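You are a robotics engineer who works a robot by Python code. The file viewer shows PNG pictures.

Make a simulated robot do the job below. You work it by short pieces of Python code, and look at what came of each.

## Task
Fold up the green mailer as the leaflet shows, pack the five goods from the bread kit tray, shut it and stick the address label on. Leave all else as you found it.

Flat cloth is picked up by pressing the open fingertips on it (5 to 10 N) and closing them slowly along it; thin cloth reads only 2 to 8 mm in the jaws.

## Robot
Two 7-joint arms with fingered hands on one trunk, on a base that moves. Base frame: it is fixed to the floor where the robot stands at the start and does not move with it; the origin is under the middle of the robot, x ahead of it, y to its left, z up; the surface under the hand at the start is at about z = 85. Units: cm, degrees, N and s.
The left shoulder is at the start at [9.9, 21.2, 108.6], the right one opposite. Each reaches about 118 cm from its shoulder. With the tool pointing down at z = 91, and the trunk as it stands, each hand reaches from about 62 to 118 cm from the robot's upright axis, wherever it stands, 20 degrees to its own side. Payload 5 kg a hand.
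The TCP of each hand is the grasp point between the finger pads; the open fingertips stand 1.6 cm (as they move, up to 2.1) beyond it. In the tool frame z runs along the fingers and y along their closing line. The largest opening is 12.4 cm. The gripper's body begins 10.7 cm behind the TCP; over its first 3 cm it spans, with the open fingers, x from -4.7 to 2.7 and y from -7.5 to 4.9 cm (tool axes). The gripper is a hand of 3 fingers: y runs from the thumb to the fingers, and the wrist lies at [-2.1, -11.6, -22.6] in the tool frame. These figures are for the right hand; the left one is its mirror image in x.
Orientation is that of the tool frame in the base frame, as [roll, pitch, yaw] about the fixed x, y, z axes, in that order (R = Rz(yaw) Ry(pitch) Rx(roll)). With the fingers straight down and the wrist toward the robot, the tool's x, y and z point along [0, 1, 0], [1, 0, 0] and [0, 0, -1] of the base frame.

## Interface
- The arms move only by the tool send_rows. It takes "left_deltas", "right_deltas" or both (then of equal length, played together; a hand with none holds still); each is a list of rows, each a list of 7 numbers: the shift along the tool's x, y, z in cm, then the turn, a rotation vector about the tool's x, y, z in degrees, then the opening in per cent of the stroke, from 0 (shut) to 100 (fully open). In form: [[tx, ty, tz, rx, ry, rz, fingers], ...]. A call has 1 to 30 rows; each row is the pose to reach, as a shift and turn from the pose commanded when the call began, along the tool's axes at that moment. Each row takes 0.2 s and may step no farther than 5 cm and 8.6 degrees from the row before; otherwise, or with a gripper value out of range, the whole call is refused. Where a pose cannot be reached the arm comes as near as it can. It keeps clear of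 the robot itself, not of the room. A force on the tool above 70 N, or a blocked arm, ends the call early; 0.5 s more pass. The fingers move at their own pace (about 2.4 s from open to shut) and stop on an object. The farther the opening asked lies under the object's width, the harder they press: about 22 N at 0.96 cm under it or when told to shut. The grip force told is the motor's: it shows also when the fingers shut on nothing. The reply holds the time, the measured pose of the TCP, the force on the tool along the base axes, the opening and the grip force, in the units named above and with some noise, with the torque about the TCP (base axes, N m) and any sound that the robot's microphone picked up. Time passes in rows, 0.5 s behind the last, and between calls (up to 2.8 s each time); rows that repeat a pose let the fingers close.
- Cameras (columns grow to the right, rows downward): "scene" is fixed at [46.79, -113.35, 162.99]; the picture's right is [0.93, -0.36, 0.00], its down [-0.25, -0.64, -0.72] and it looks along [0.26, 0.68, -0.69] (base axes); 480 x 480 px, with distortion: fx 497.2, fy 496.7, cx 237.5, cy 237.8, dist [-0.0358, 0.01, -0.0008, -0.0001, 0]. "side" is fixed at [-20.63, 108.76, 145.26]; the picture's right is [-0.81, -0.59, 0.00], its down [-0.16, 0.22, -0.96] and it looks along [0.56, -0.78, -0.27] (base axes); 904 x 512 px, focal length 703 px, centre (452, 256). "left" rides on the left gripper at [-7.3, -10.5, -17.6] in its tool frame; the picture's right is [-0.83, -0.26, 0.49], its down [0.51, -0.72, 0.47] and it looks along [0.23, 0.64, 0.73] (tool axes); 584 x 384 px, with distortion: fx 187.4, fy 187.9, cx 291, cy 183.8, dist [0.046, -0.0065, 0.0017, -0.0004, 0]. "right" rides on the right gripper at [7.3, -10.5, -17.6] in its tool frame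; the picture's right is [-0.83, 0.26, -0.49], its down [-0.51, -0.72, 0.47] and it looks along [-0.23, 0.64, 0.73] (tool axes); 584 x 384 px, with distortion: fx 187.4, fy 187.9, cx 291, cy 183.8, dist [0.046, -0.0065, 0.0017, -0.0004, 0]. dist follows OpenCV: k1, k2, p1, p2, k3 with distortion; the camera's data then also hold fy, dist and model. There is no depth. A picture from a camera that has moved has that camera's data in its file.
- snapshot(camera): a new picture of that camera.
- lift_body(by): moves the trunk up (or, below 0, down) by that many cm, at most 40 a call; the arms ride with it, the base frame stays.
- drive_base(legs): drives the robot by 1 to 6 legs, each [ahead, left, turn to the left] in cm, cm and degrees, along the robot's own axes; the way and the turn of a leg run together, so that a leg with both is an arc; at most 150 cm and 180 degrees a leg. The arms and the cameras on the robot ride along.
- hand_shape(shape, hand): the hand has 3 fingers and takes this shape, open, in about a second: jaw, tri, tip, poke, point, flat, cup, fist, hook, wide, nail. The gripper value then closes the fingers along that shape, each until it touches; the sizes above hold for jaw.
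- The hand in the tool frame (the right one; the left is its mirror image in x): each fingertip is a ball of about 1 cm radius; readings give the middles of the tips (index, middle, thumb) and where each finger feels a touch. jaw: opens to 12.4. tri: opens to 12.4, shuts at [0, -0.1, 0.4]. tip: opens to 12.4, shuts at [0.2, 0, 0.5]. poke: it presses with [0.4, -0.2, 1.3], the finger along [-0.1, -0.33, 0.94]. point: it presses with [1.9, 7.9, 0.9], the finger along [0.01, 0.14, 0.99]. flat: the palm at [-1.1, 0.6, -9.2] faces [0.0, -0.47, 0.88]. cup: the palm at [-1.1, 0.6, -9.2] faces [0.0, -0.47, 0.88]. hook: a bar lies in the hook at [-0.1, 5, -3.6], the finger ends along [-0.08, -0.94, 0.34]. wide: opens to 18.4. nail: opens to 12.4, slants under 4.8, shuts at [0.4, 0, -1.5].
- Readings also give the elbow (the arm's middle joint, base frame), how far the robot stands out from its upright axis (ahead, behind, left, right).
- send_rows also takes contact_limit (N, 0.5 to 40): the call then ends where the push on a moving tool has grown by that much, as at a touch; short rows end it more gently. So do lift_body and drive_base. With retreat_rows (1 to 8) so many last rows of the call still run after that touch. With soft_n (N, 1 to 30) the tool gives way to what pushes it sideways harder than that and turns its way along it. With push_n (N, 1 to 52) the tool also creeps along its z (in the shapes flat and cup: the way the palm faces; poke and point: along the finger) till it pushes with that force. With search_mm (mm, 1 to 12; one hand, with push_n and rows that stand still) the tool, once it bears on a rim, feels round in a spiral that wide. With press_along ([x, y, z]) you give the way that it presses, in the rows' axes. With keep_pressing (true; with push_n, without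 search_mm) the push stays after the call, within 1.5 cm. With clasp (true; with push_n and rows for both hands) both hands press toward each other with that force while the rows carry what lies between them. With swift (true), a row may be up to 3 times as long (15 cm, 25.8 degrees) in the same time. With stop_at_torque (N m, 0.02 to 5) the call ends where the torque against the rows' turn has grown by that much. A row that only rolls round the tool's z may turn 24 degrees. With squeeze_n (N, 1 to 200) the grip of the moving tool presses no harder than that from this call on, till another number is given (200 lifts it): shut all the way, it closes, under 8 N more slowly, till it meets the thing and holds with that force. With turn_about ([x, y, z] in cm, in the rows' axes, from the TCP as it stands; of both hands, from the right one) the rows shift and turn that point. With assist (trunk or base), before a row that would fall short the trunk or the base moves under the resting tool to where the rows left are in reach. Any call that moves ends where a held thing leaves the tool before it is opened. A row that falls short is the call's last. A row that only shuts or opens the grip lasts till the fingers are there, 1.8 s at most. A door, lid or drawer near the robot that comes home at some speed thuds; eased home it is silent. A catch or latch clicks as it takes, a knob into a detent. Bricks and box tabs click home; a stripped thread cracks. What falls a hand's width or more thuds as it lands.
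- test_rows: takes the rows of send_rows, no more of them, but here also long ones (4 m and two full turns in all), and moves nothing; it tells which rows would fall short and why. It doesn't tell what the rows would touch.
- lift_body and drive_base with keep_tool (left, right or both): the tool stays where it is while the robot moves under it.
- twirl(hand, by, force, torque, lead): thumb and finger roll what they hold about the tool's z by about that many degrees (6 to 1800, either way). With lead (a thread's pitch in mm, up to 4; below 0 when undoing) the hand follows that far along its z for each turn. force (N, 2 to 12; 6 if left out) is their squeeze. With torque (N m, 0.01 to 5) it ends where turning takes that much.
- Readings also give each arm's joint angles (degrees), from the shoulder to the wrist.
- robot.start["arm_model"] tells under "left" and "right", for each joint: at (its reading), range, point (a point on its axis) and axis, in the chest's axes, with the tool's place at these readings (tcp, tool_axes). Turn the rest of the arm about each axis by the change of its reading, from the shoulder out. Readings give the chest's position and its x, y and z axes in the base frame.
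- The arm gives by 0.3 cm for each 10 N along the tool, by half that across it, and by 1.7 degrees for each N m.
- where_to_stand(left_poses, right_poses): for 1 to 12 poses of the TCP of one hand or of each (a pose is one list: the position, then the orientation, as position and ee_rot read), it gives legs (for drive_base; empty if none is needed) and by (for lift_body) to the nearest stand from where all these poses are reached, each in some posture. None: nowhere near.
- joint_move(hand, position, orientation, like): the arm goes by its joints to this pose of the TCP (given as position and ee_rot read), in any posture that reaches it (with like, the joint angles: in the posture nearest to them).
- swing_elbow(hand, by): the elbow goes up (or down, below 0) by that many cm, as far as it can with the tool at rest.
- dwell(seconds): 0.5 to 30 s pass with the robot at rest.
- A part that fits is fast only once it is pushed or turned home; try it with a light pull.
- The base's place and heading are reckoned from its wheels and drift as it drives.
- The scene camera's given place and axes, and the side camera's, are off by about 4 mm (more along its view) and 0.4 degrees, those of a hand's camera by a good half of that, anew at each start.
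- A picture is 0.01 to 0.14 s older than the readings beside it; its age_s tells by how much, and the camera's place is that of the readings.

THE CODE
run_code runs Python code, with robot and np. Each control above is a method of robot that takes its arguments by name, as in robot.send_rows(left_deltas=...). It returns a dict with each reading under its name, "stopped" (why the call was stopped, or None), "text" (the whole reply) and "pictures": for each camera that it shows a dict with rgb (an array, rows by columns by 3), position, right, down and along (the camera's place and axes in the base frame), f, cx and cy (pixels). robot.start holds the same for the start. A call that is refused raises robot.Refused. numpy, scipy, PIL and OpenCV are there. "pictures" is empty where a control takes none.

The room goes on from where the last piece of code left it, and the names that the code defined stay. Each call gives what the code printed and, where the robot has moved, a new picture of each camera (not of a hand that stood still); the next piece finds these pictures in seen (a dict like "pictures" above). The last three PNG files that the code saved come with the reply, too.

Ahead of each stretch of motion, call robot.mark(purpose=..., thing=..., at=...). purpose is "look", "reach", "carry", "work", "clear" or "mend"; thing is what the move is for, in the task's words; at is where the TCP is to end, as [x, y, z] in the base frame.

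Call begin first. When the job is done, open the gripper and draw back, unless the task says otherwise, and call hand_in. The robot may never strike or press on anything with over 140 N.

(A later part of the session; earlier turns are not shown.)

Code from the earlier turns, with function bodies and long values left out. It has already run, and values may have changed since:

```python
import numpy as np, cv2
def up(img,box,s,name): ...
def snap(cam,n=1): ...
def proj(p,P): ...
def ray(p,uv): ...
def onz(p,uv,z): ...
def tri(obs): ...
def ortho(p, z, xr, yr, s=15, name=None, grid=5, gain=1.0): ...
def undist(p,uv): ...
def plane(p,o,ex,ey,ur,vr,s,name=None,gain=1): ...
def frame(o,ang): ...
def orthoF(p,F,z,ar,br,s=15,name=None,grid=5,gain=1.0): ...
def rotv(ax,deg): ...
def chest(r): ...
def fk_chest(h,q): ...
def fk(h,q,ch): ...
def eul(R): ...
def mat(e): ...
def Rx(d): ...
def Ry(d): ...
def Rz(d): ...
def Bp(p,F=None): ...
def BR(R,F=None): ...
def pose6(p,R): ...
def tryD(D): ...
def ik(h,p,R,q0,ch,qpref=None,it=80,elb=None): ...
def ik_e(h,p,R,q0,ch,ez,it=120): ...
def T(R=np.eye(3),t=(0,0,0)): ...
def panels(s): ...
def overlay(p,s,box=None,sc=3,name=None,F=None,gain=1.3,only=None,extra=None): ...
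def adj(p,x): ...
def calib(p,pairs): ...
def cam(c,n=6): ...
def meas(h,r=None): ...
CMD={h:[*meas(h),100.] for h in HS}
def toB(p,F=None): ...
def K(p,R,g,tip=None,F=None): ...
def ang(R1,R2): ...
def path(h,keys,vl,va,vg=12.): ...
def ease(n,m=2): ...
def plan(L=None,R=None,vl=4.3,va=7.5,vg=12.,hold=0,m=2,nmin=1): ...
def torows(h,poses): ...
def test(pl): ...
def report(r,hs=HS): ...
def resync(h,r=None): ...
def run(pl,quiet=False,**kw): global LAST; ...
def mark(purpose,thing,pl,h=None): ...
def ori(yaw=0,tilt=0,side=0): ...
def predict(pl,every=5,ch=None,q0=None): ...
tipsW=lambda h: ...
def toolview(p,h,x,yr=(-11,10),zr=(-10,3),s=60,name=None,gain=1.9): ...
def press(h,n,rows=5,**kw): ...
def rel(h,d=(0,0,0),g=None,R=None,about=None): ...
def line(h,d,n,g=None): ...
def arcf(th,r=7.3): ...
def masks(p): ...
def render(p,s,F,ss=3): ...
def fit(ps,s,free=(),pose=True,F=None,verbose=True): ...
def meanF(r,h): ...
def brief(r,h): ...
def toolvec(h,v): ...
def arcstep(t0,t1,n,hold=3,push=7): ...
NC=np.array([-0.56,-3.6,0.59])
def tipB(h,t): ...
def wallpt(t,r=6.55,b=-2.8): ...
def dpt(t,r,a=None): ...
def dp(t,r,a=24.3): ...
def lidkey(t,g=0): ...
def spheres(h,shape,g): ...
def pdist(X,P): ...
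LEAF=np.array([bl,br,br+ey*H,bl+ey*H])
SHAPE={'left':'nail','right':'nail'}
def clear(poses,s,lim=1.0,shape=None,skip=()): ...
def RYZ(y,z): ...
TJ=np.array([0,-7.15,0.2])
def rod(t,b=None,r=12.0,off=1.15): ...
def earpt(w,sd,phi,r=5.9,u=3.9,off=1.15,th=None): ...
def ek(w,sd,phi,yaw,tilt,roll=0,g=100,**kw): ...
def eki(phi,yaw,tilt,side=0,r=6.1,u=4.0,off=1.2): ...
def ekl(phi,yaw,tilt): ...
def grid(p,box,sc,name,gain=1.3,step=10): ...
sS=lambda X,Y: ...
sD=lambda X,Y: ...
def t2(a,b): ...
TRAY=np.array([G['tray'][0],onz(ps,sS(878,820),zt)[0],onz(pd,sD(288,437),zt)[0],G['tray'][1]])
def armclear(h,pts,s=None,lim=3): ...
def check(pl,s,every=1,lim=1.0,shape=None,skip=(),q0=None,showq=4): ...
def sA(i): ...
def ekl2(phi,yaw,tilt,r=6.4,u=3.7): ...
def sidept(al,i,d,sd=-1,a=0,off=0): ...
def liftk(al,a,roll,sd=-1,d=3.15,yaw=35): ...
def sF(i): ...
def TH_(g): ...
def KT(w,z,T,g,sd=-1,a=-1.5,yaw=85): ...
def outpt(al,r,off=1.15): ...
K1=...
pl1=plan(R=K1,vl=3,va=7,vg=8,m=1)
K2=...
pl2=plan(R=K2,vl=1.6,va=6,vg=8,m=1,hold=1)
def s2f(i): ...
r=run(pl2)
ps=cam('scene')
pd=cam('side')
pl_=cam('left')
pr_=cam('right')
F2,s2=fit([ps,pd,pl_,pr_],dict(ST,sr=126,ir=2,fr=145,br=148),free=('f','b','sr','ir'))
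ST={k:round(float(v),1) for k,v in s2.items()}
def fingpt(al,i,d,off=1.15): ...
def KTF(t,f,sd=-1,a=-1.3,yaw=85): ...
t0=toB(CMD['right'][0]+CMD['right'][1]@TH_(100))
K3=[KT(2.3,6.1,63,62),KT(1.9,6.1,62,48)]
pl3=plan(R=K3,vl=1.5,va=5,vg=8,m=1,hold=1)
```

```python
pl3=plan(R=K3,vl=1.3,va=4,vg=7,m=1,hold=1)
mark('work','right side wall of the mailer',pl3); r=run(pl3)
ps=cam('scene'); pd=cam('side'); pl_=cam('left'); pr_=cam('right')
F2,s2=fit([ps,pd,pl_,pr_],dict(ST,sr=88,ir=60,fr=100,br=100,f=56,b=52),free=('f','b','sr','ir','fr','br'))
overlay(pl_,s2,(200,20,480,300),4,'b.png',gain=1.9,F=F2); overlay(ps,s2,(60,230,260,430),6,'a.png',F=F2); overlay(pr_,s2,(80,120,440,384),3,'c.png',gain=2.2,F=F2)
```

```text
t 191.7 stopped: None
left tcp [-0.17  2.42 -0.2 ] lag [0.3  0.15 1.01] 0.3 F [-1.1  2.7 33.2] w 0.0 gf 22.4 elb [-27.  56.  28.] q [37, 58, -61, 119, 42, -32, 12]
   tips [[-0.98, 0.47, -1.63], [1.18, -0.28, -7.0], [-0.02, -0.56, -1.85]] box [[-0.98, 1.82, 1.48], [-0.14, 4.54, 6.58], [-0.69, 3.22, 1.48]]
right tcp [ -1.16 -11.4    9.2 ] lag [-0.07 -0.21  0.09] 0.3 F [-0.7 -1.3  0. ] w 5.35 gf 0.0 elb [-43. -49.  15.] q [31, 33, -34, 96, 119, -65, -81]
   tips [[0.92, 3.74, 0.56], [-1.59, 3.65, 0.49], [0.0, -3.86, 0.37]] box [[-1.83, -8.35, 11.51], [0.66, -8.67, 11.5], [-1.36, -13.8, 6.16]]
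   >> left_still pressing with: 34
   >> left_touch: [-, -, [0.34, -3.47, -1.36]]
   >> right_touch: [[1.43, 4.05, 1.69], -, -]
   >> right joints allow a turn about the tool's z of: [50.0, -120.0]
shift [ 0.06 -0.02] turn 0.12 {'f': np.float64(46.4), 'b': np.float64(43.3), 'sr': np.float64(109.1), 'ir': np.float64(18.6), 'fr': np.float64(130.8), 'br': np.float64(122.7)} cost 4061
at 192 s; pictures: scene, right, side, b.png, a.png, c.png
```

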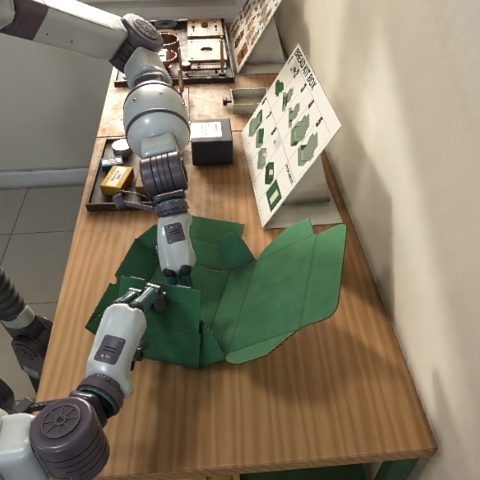

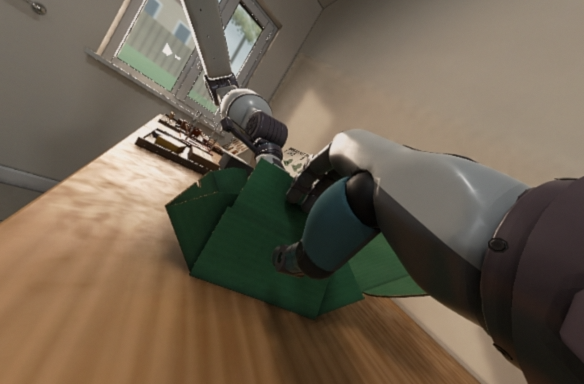

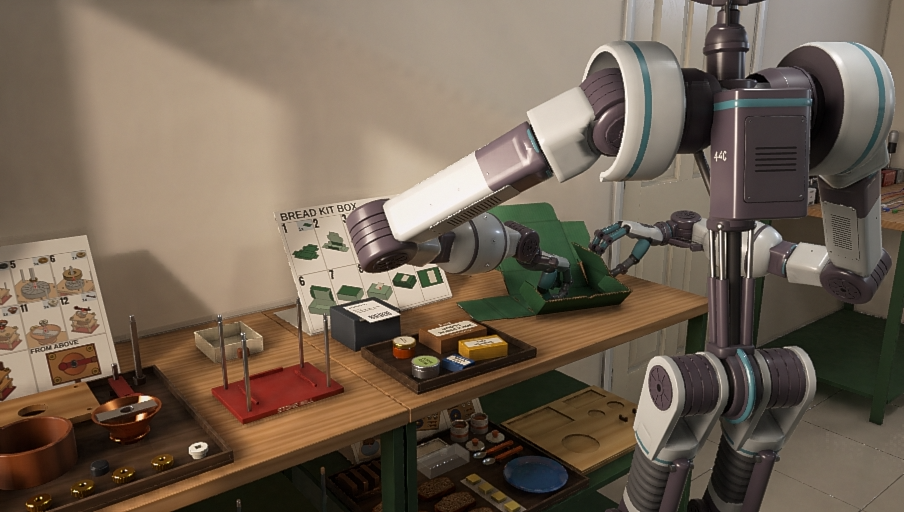

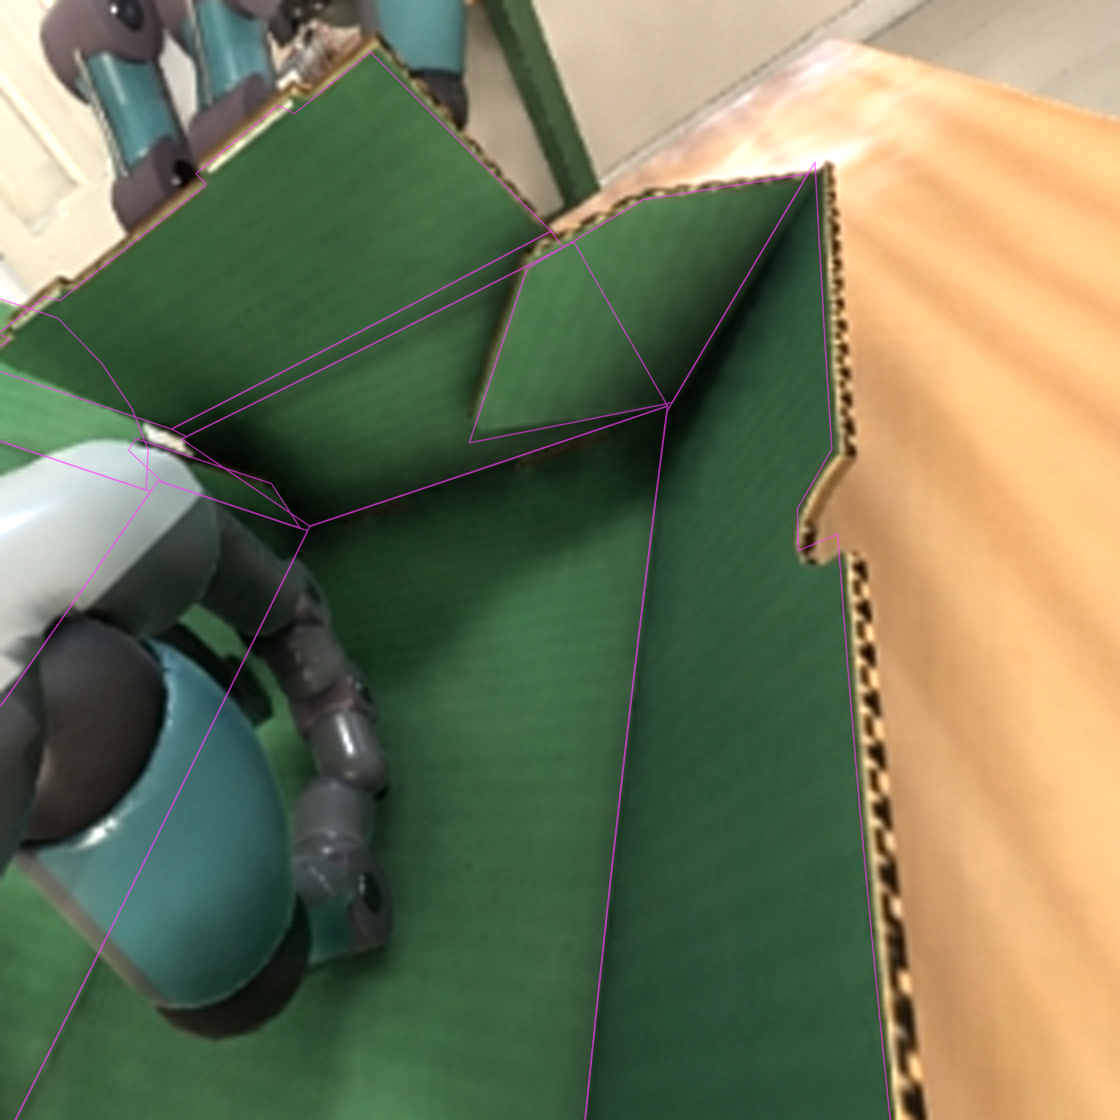

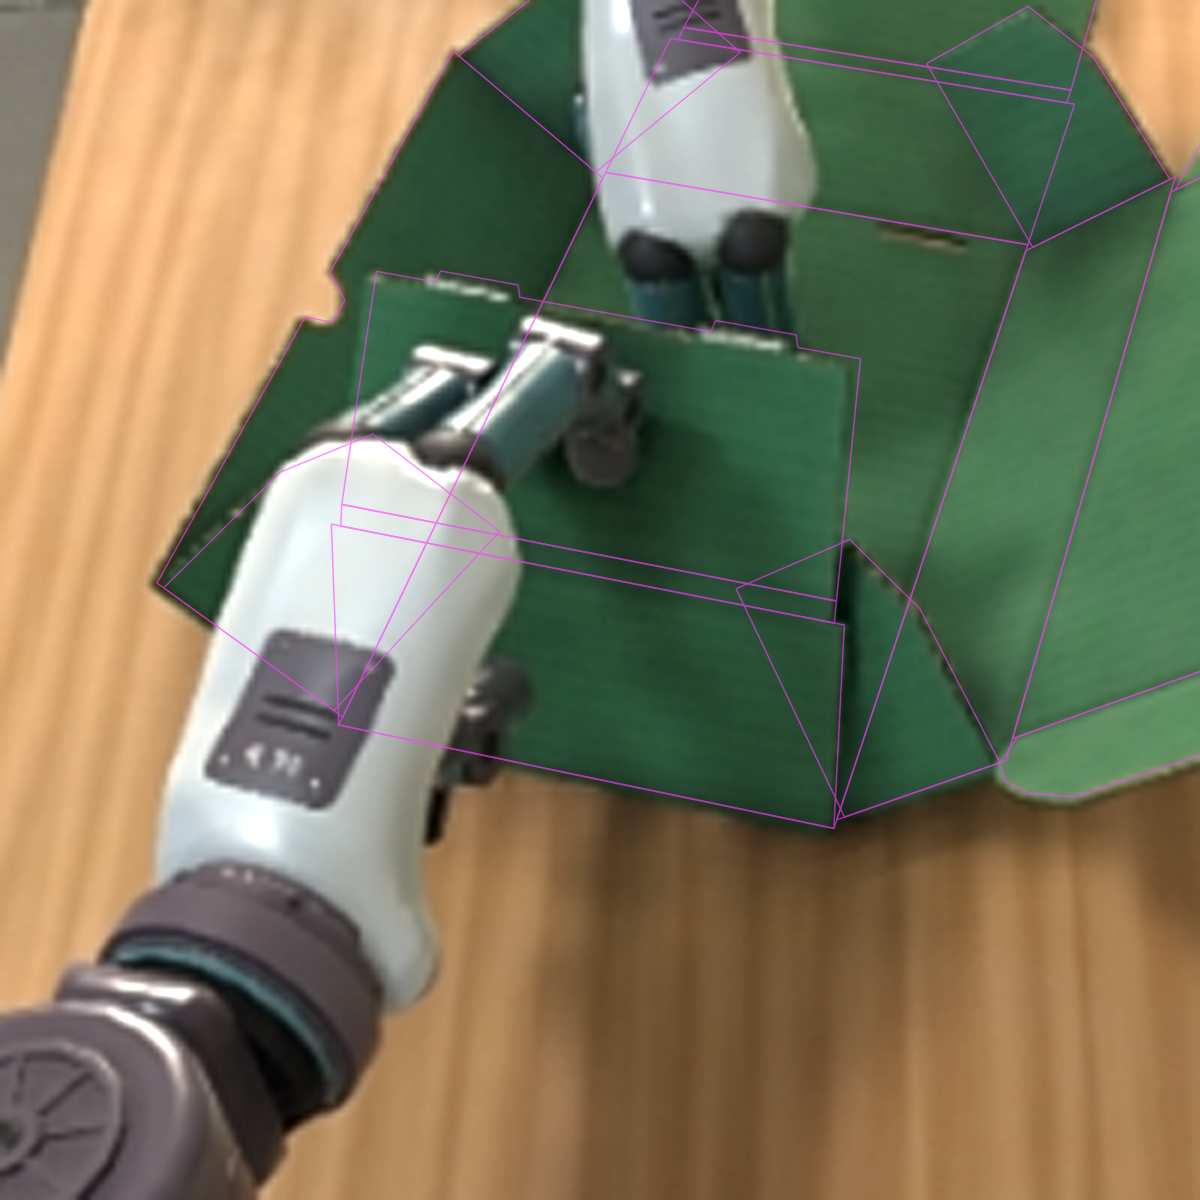

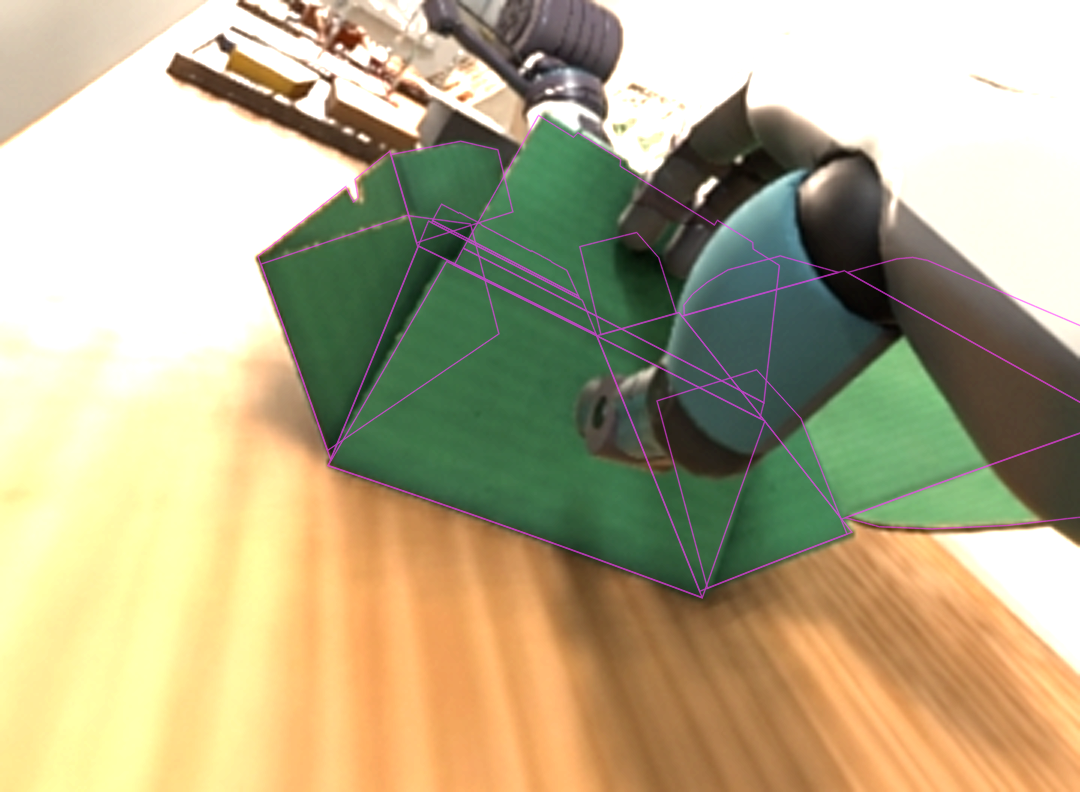

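```python
FB=F2; ST={k:round(float(v),1) for k,v in s2.items()}
K4=[KT(-5.5,6.0,48,44),KT(-10.5,8.5,45,44,a=-2.5,yaw=80),KT(-10.0,17.0,30,44,a=-5,yaw=62)]
pl4=plan(R=K4,vl=2.6,va=6,m=1)
check(pl4,dict(ST,sr=58,ir=10),lim=1.2,showq=4,every=2)
mark('clear','right side wall of the mailer',pl4); r=run(pl4)
ps=cam('scene'); pd=cam('side'); pl_=cam('left'); pr_=cam('right')
F2,s2=fit([ps,pd,pl_,pr_],dict(ST,sr=60,ir=10,fr=80,br=80,f=50,b=46),free=('f','b','sr','ir','fr','br','lid'))
overlay(pl_,s2,(200,20,480,300),4,'b.png',gain=1.9,F=F2); overlay(ps,s2,(60,190,360,430),4,'a.png',F=F2)
```

```text
0  r[ -1.2 -12.4   9. ] g44  q[30, 34, -33, 95, 121, -66, -82] elb[-44. -49.  15.] | r.th1/sr:-0.5 r.th1/tr:-0.9 r.th1/ir:-1.2
2  r[ -1.5 -17.4   9.4] g44  | 
4  r[ -2.4 -20.3  12.5] g44  q[27, 43, -28, 102, 121, -62, -77] elb[-48. -55.  19.] | r.midtip/ir:0.7
6  r[ -3.1 -20.   16.4] g44  | 
8  r[ -3.6 -19.5  19.1] g44  q[32, 55, -34, 121, 97, -43, -41] elb[-49. -61.  26.] | 
t 194.5 stopped: None
left tcp [-0.47  2.37 -0.18] lag [0.05 0.08 1.03] 0.2 F [-4.2  1.1 34.2] w 0.0 gf 21.6 elb [-27.  56.  28.] q [37, 58, -61, 119, 42, -32, 12]
   tips [[-0.77, 0.49, -1.65], [1.18, -0.28, -7.0], [0.08, -0.56, -1.72]] box [[-1.08, 1.88, 1.53], [-0.42, 4.5, 6.6], [-0.88, 3.2, 1.38]]
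right tcp [ -3.41 -19.68  19.2 ] lag [ 0.15 -0.2   0.07] 0.0 F [ 0.2 -0.6 -0.5] w 5.43 gf 0.0 elb [-49. -62.  26.] q [32, 54, -34, 120, 97, -44, -41]
   tips [[0.94, 3.67, 0.38], [-1.59, 3.65, 0.49], [0.0, -3.86, 0.37]] box [[-2.65, -16.27, 20.71], [-0.4, -17.42, 20.6], [-4.89, -22.47, 16.95]]
   >> left_still pressing with: 34
   >> left_touch: [-, -, [0.53, -3.4, -1.35]]
   >> right joints allow a turn about the tool's z of: [120.0, -170.0]
shift [-0.1  -0.03] turn -0.12 {'f': np.float64(55.8), 'b': np.float64(46.6), 'sr': np.float64(62.3), 'ir': np.float64(0.5), 'fr': np.float64(87.1), 'br': np.float64(84.8), 'lid': np.float64(-2.2)} cost 1759
at 195 s; pictures: scene, right, side, b.png, a.png
```

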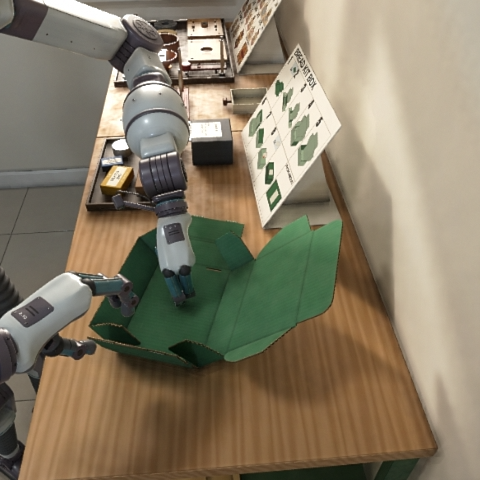

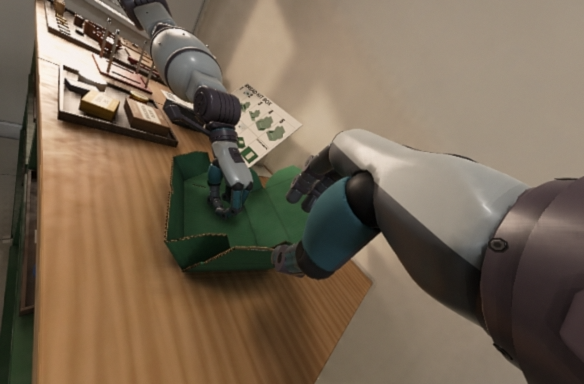

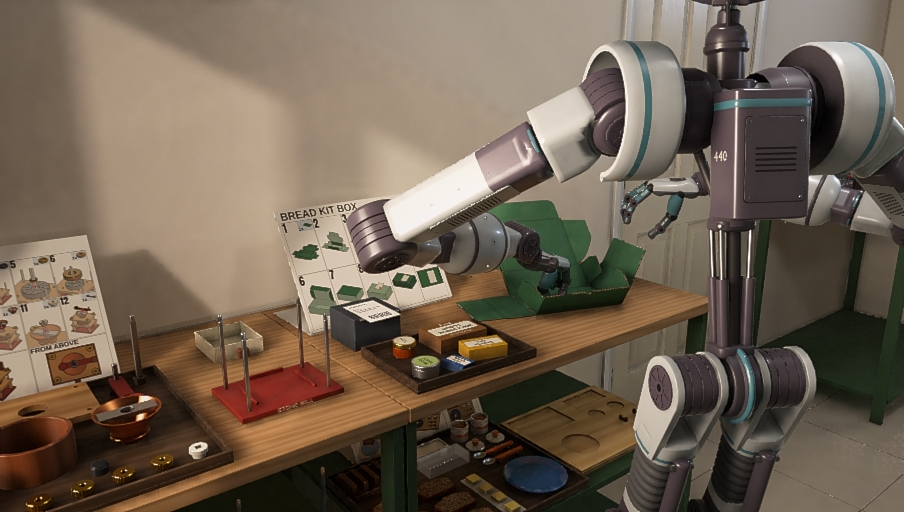

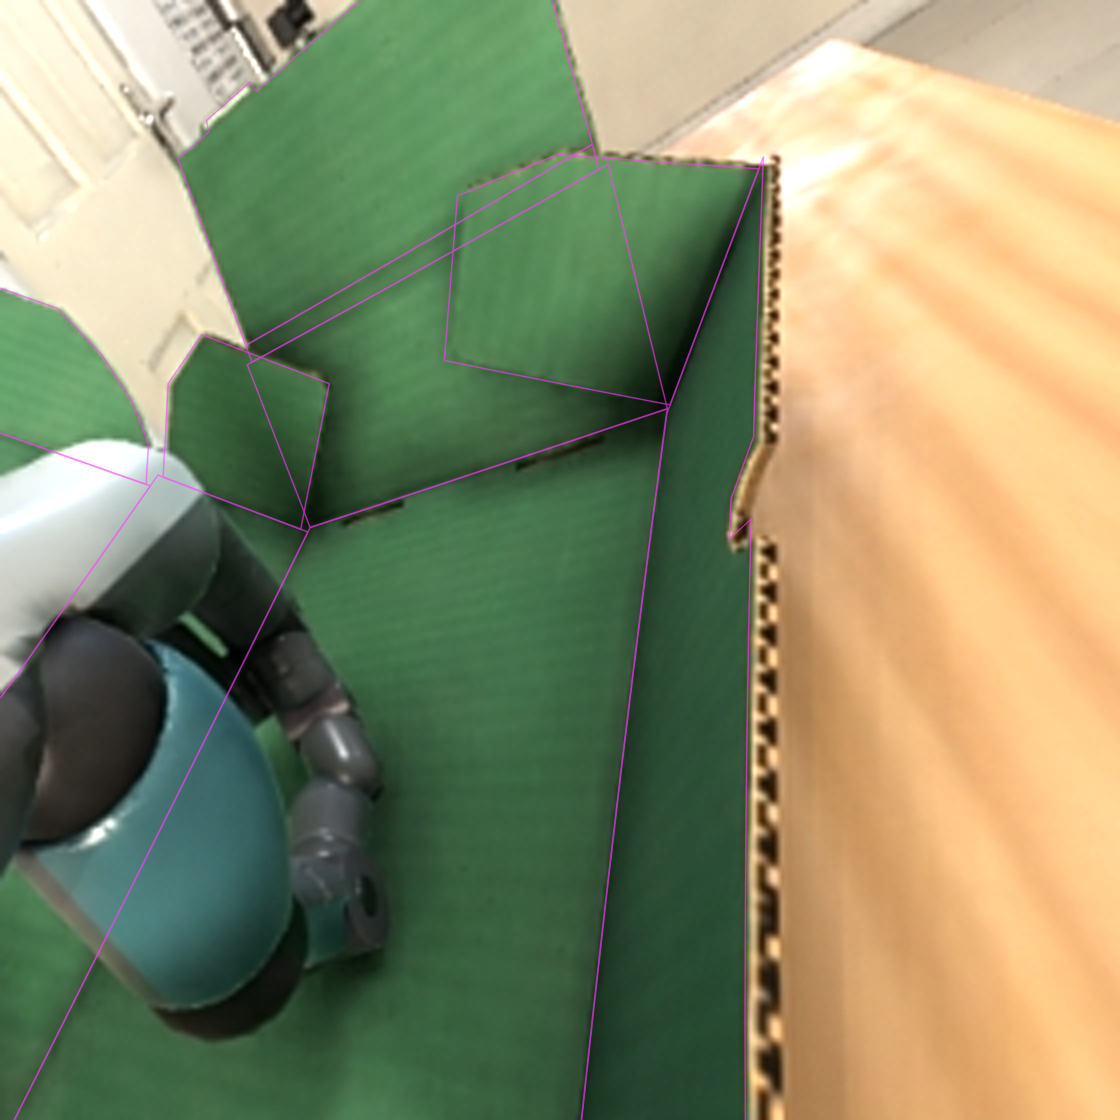

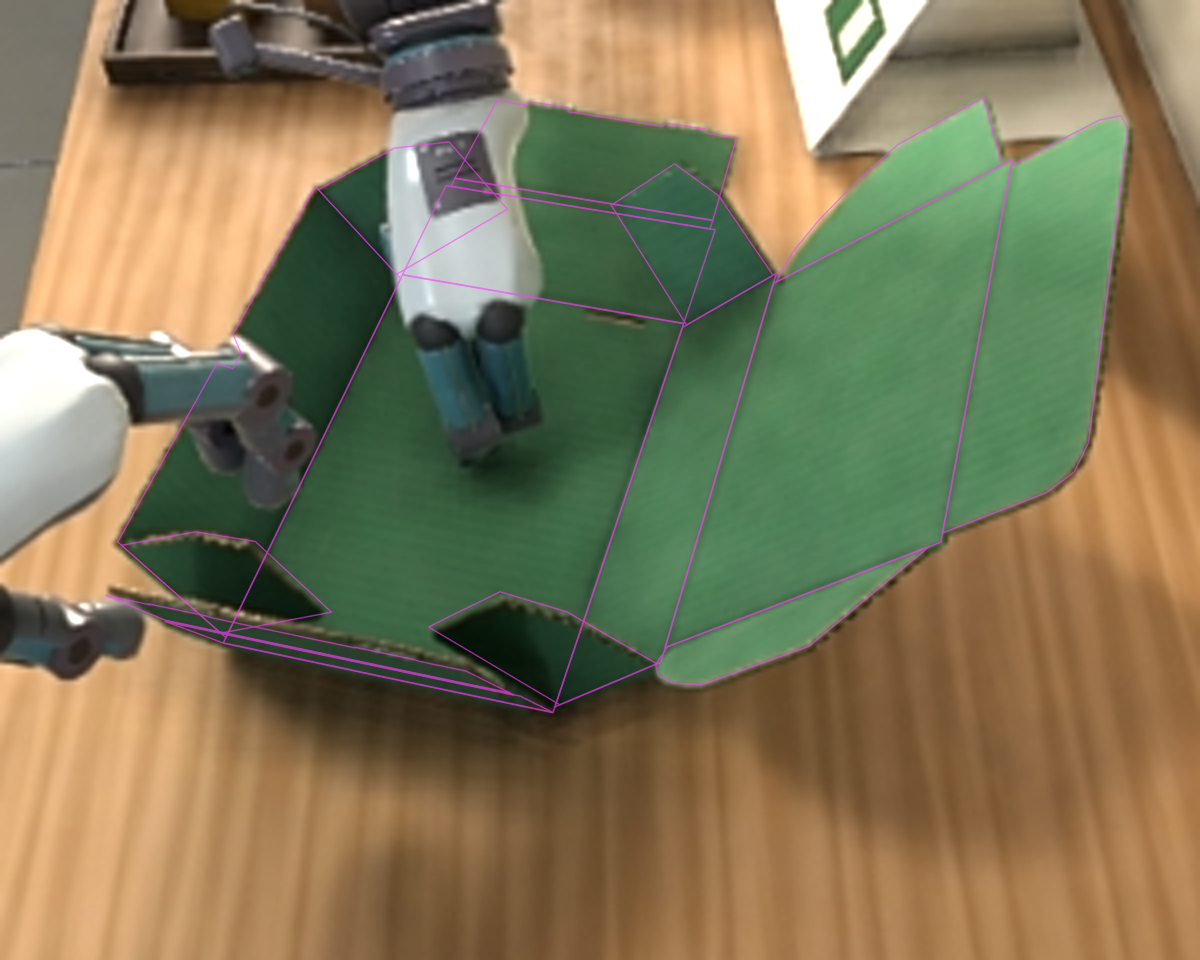

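```python
FB=F2; ST={k:round(float(v),1) for k,v in s2.items()}; print(ST,[toB(p).round(1) for p in LEAF],[toB(p).round(1) for p in TRAY])
NCL=NC*[-1,1,1]; JT=np.array([-.2,0,1.5])
def pad(pl,n0=0,n=None):
    out={}
    for h,v in pl.items():
        v=[tuple(CMD[h])]*n0+list(v); out[h]=v+[v[-1]]*((n or len(v))-len(v))
    return out
def both(pa,pb,da=0,db=0):
    n=max(len(next(iter(pa.values())))+da,len(next(iter(pb.values())))+db); return {**pad(pa,da,n),**pad(pb,db,n)}
KL=[rel('left',(0,0.3,6.0),g=5),K((-2,8,13.5),ori(-50,14),25),K((-6,19.5,12),ori(-40,16),44),K((-8.9,24.2,5.5),ori(-36,19),47,tip=NCL),K((-8.7,23.8,1.5),ori(-35,19),47,tip=NCL)]
pL=plan(L=KL,vl=3.4,va=6,m=1)
RHR=ori(35,8)
KR=[K((-3.4,-13,19.5),ori(50,22),30),K((-1.5,-4.5,13),ori(38,10),8),K((-1,-2,5),RHR,0,tip=JT),K((-1,-2,1.3),RHR,0,tip=JT)]
pR=plan(R=KR,vl=3.2,va=6,vg=7,m=1)
pl5=both(pL,pR,0,2); print(len(pL['left']),len(pR['right']))
check(pl5,ST,lim=1.8,showq=4);
```

```text
{'f': 55.8, 'b': 46.6, 'lid': -2.2, 'dr': 26.0, 'br': 84.8, 'fr': 87.1, 'bl': 64.2, 'fl': 72.2, 'sr': 62.3, 'ir': 0.5} [array([-2.1, 66.4,  0.2]), array([12. , 26.6,  0.2]), array([26.8, 31.9, 25.4]), array([12.7, 71.7, 25.4])] [array([-30.8,  23.5,   2.1]), array([-9.6, 29.7,  2.2]), array([-17.8,  58.1,   2.2]), array([-38.4,  51.8,   2.2])]
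13 11
0  l[-0.4  2.3  0.4] g1  q[37, 59, -61, 119, 42, -33, 12] elb[-27.  56.  28.] r[ -3.4 -19.5  19.1] g44  q[32, 55, -34, 121, 97, -44, -41] elb[-49. -61.  26.] | l.th1/base:0.5 l.th1/table:0.7
1  l[-0.4  2.5  3.6] g4  r[ -3.4 -19.5  19.1] g44  | 
2  l[-0.5  3.   6.8] g8  r[ -3.4 -18.3  19.3] g42  | 
3  l[-0.9  4.3  9.8] g13  r[ -3.4 -15.8  19.5] g36  | 
4  l[-1.4  6.1 12.4] g19  q[39, 68, -53, 132, 43, -40, 24] elb[-29.  60.  35.] r[ -3.4 -13.3  19.5] g31  q[38, 50, -42, 129, 62, -48, -3] elb[-45. -59.  25.] | 
5  l[-2.3  8.8 13.5] g27  r[ -3.1 -10.6  18.8] g24  | 
6  l[-3.3 11.9 13.3] g33  r[-2.5 -8.2 17.1] g18  | 
7  l[-4.4 14.9 13. ] g37  r[-1.9 -6.1 15.1] g13  | 
8  l[-5.5 17.9 12.5] g42  q[20, 89, -46, 138, 15, -26, 58] elb[-37.  66.  49.] r[-1.5 -4.3 12.7] g7  q[40, 32, -51, 126, 34, -69, 19] elb[-37. -48.  17.] | 
9  l[-6.3 20.5 11. ] g45  r[-1.4 -2.9 10.1] g3  | 
10  l[-6.6 21.8  8. ] g47  r[-1.3 -2.   7.3] g0  | 
11  l[-6.5 21.8  4.8] g47  r[-1.3 -2.   4.3] g0  | 
12  l[-6.4 21.5  3.2] g47  q[14, 86, -55, 131, -26, -26, 93] elb[-37.  66.  46.] r[-1.3 -2.   2.8] g0  q[35, 28, -55, 118, 24, -64, 20] elb[-40. -45.  14.] | l.thtip/table:1.7 r.thtip/base:1.1 r.thtip/table:1.3
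at 195 s; pictures: none, as the robot has not moved
```

```python
mark('reach','left side wall of the mailer',pl5,'left'); r=run(pl5,quiet=True); resync('left')
robot.mark(purpose='work',thing='base of the mailer, to hold it down',at=[round(float(x),1) for x in Bp((-1.3,-2,1.8))])
r=press('right',32,rows=6,keep_pressing=True,press_along=toolvec('right',(0,0,-1)))
ps=cam('scene'); pd=cam('side'); pl_=cam('left'); pr_=cam('right')
F2,s2=fit([ps,pd,pl_,pr_],ST,free=('f','b','sr'))
overlay(pl_,s2,(150,130,450,384),4,'b.png',gain=1.5,F=F2); print('NC',toB(meas('left')[0]+meas('left')[1]@NCL,F2).round(2))
```

```text
t 200.2 stopped: None
left tcp [-6.57 21.81  1.92] lag [-0.29 -0.07 -0.15] 0.1 F [ 0.   0.  -0.2] w 5.83 gf 0.1 elb [-37.  66.  45.] q [12, 85, -54, 130, -34, -25, 100]
   tips [[-0.07, 3.86, -0.61], [1.36, -0.4, -5.72], [-0.05, -4.02, -0.76]] box [[-3.8, 19.81, 3.83], [-7.69, 24.32, 7.13], [-9.92, 24.07, 1.25]]
right tcp [-1.54 -2.27  1.96] lag [-0.12 -0.11  1.  ] 0.0 F [-4.2 -4.7 33.3] w 0.03 gf 11.5 elb [-40. -45.  13.] q [33, 28, -54, 118, 24, -63, 18]
   tips [[0.83, 0.72, 0.51], [-1.45, 0.37, 0.41], [-0.13, -0.49, 0.21]] box [[-1.37, -1.13, 1.56], [-0.36, -3.21, 1.6], [-1.84, -2.63, 1.68]]
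   >> left_mean force: [0.2, 0.05, -0.31]
   >> right_mean force: [-3.67, -0.28, 16.9]
   >> right_still pressing with: 32
   >> right_touch: [-, -, [0.29, -0.6, 1.21]]
   >> right joints allow a turn about the tool's z of: [130.0, -230.0]
shift [ 0.14 -0.08] turn -0.41 {'f': np.float64(56.5), 'b': np.float64(47.0), 'sr': np.float64(62.6)} cost 1987
NC [-9.19 24.08  0.12]
at 200 s; pictures: scene, right, left, side, b.png
```

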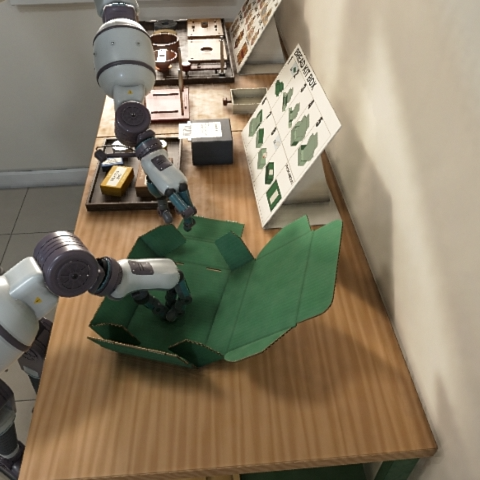

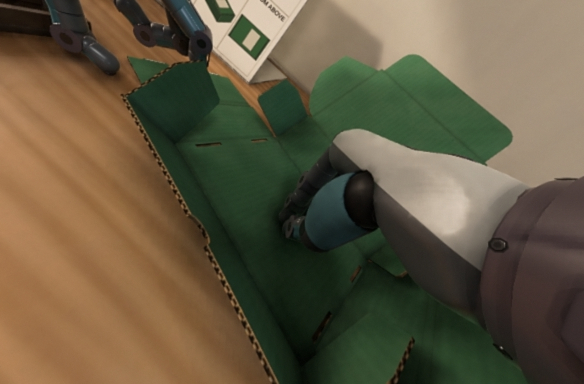

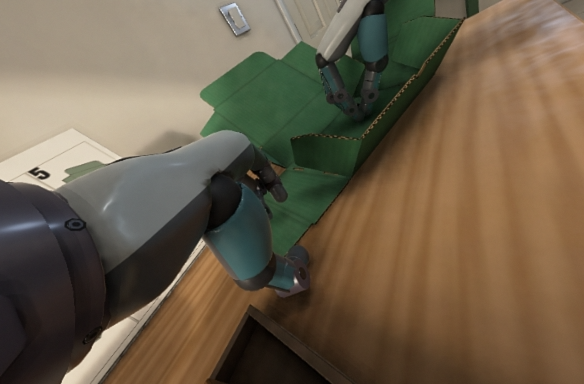

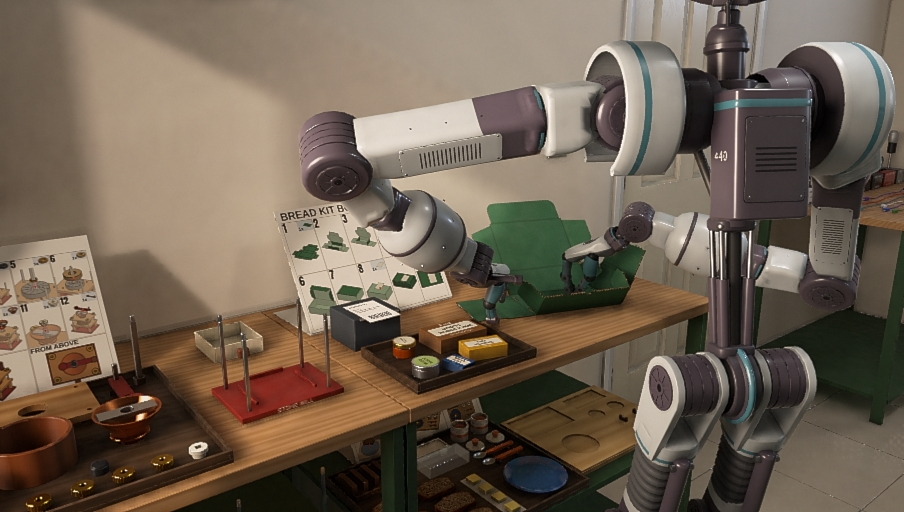

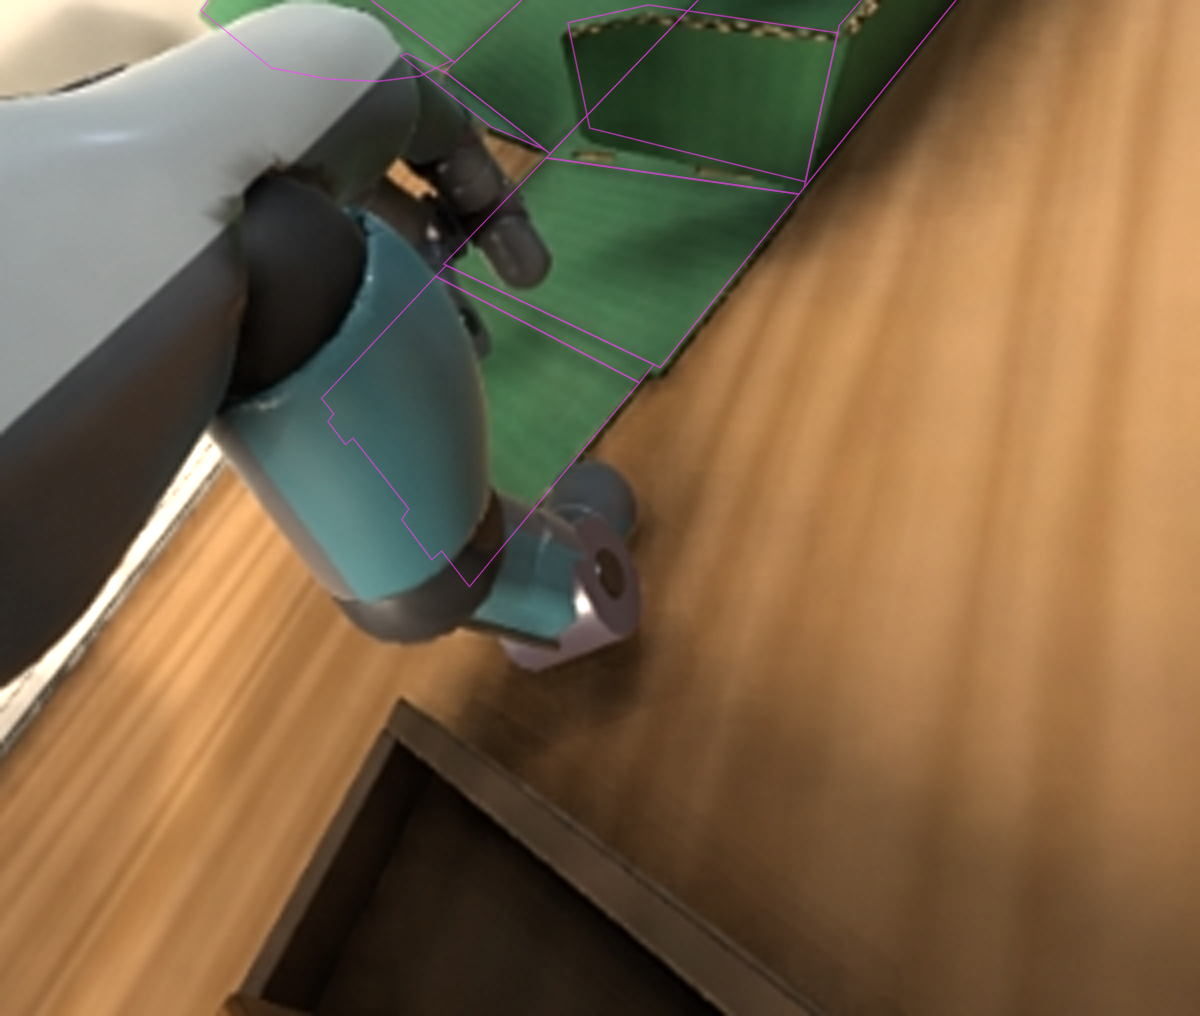

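```python
FB=F2; ST={k:round(float(v),1) for k,v in s2.items()}; resync('left')
def seq(h,*parts):
    sv=list(CMD[h]); out=[]
    for keys,kw in parts:
        p=plan(**{'L' if h=='left' else 'R':keys},**kw)[h]; out+=p; CMD[h]=list(p[-1])
    CMD[h]=sv; return {h:out}
def liftk(al,a,roll,sd=-1,d=3.35,yaw=35):
    R=Rx(sd*roll)@ori(-sd*yaw,19); return K(sidept(al,.1*al,d,sd,a,off=.2),R,47,tip=NC*[-sd,1,1])
RNL=ori(-35,19)
plF=seq('left',([K((-8.4,23.7,-0.3),RNL,47,tip=NCL)],dict(vl=.5,m=0)),([K((-6.95,23.6,-0.3),RNL,47,tip=NCL)],dict(vl=.3,m=0)),
  ([liftk(3,-6.92,0,1),liftk(12,-6.82,5,1),liftk(26,-6.7,13,1),liftk(44,-6.55,22,1)],dict(vl=1.0,va=3,m=2)))
def sF(i):
    z=toB(plF['left'][i][0]+plF['left'][i][1]@NCL)[2]; al=np.interp(z,[sidept(a,.1*a,3.35)[2] for a in range(60)],range(60)); return dict(ST,sl=al,il=.1*al)
check(plF,sF,lim=1.5,showq=4,every=2,skip=('table',))
mark('work','left side wall of the mailer',plF); r=run(plF); print('NC',tipB('left',NCL).round(2))
ps=cam('scene'); pd=cam('side'); pl_=cam('left'); pr_=cam('right')
F2,s2=fit([ps,pd,pl_,pr_],dict(ST,sl=40,il=3),free=('f','b','sl','il'))
overlay(pl_,s2,(150,100,450,360),4,'b.png',gain=1.5,F=F2); overlay(pr_,s2,(100,0,340,200),5,'a.png',gain=1.7,F=F2)
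```

```text
0  l[-6.6 21.7  1.8] g47  q[13, 85, -54, 130, -32, -25, 97] elb[-38.  66.  45.] | 
2  l[-6.1 21.4  1.4] g47  | l.thtip/il:0.9
4  l[-5.5 21.4  1.4] g47  q[15, 83, -55, 129, -26, -25, 91] elb[-38.  65.  44.] | l.thtip/il:0.4
6  l[-4.9 21.3  1.4] g47  | l.thtip/il:-0.1
8  l[-4.6 21.3  1.8] g47  q[16, 83, -55, 128, -23, -24, 89] elb[-38.  65.  44.] | l.thtip/il:0.0
10  l[-4.5 21.1  3.3] g47  | l.thtip/il:0.1
12  l[-4.5 20.5  5. ] g47  q[24, 83, -58, 134, -3, -35, 67] elb[-37.  65.  44.] | l.thtip/il:0.1
14  l[-4.4 19.6  6.7] g47  | l.thtip/il:0.0
16  l[-4.3 18.3  8.2] g47  q[32, 77, -58, 139, 10, -54, 49] elb[-34.  64.  40.] | l.thtip/il:-0.0
18  l[-4.2 17.6  8.9] g47  q[33, 75, -58, 140, 12, -58, 46] elb[-33.  63.  39.] | l.thtip/il:-0.1
t 204.5 stopped: None
left tcp [-4.21 17.49  8.96] lag [ 0.03 -0.08  0.08] 0.2 F [-3.5  0.7 -2.1] w 5.83 gf 0.0 elb [-32.  63.  39.] q [34, 76, -59, 140, 12, -58, 46]
   tips [[-0.07, 3.86, -0.61], [1.36, -0.4, -5.72], [-0.09, -3.92, -0.77]] box [[-1.42, 14.92, 9.9], [-5.26, 17.75, 14.75], [-7.51, 19.72, 9.27]]
right tcp [-1.48 -2.06  1.84] lag [0.07 0.02 0.88] 0.2 F [-2.  -2.9 30.4] w 0.03 gf 11.9 elb [-40. -45.  13.] q [34, 28, -54, 118, 24, -63, 18]
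   tips [[0.93, 0.77, 0.5], [-1.45, 0.37, 0.41], [-0.06, -0.32, 0.18]] box [[-1.34, -0.82, 1.46], [-0.3, -3.0, 1.48], [-1.69, -2.28, 1.62]]
   >> left_touch: [-, -, [0.22, -3.65, 0.25]]
   >> right_still pressing with: 32
   >> right_touch: [-, -, [0.19, -0.5, 1.14]]
   >> left joints allow a turn about the tool's z of: [260.0, -120.0]
NC [-6.53 20.26  8.21]
shift [ 0.34 -0.02] turn -1.34 {'f': np.float64(56.8), 'b': np.float64(47.4), 'sl': np.float64(46.7), 'il': np.float64(3.5)} cost 1949
at 204 s; pictures: scene, left, side, b.png, a.png
```

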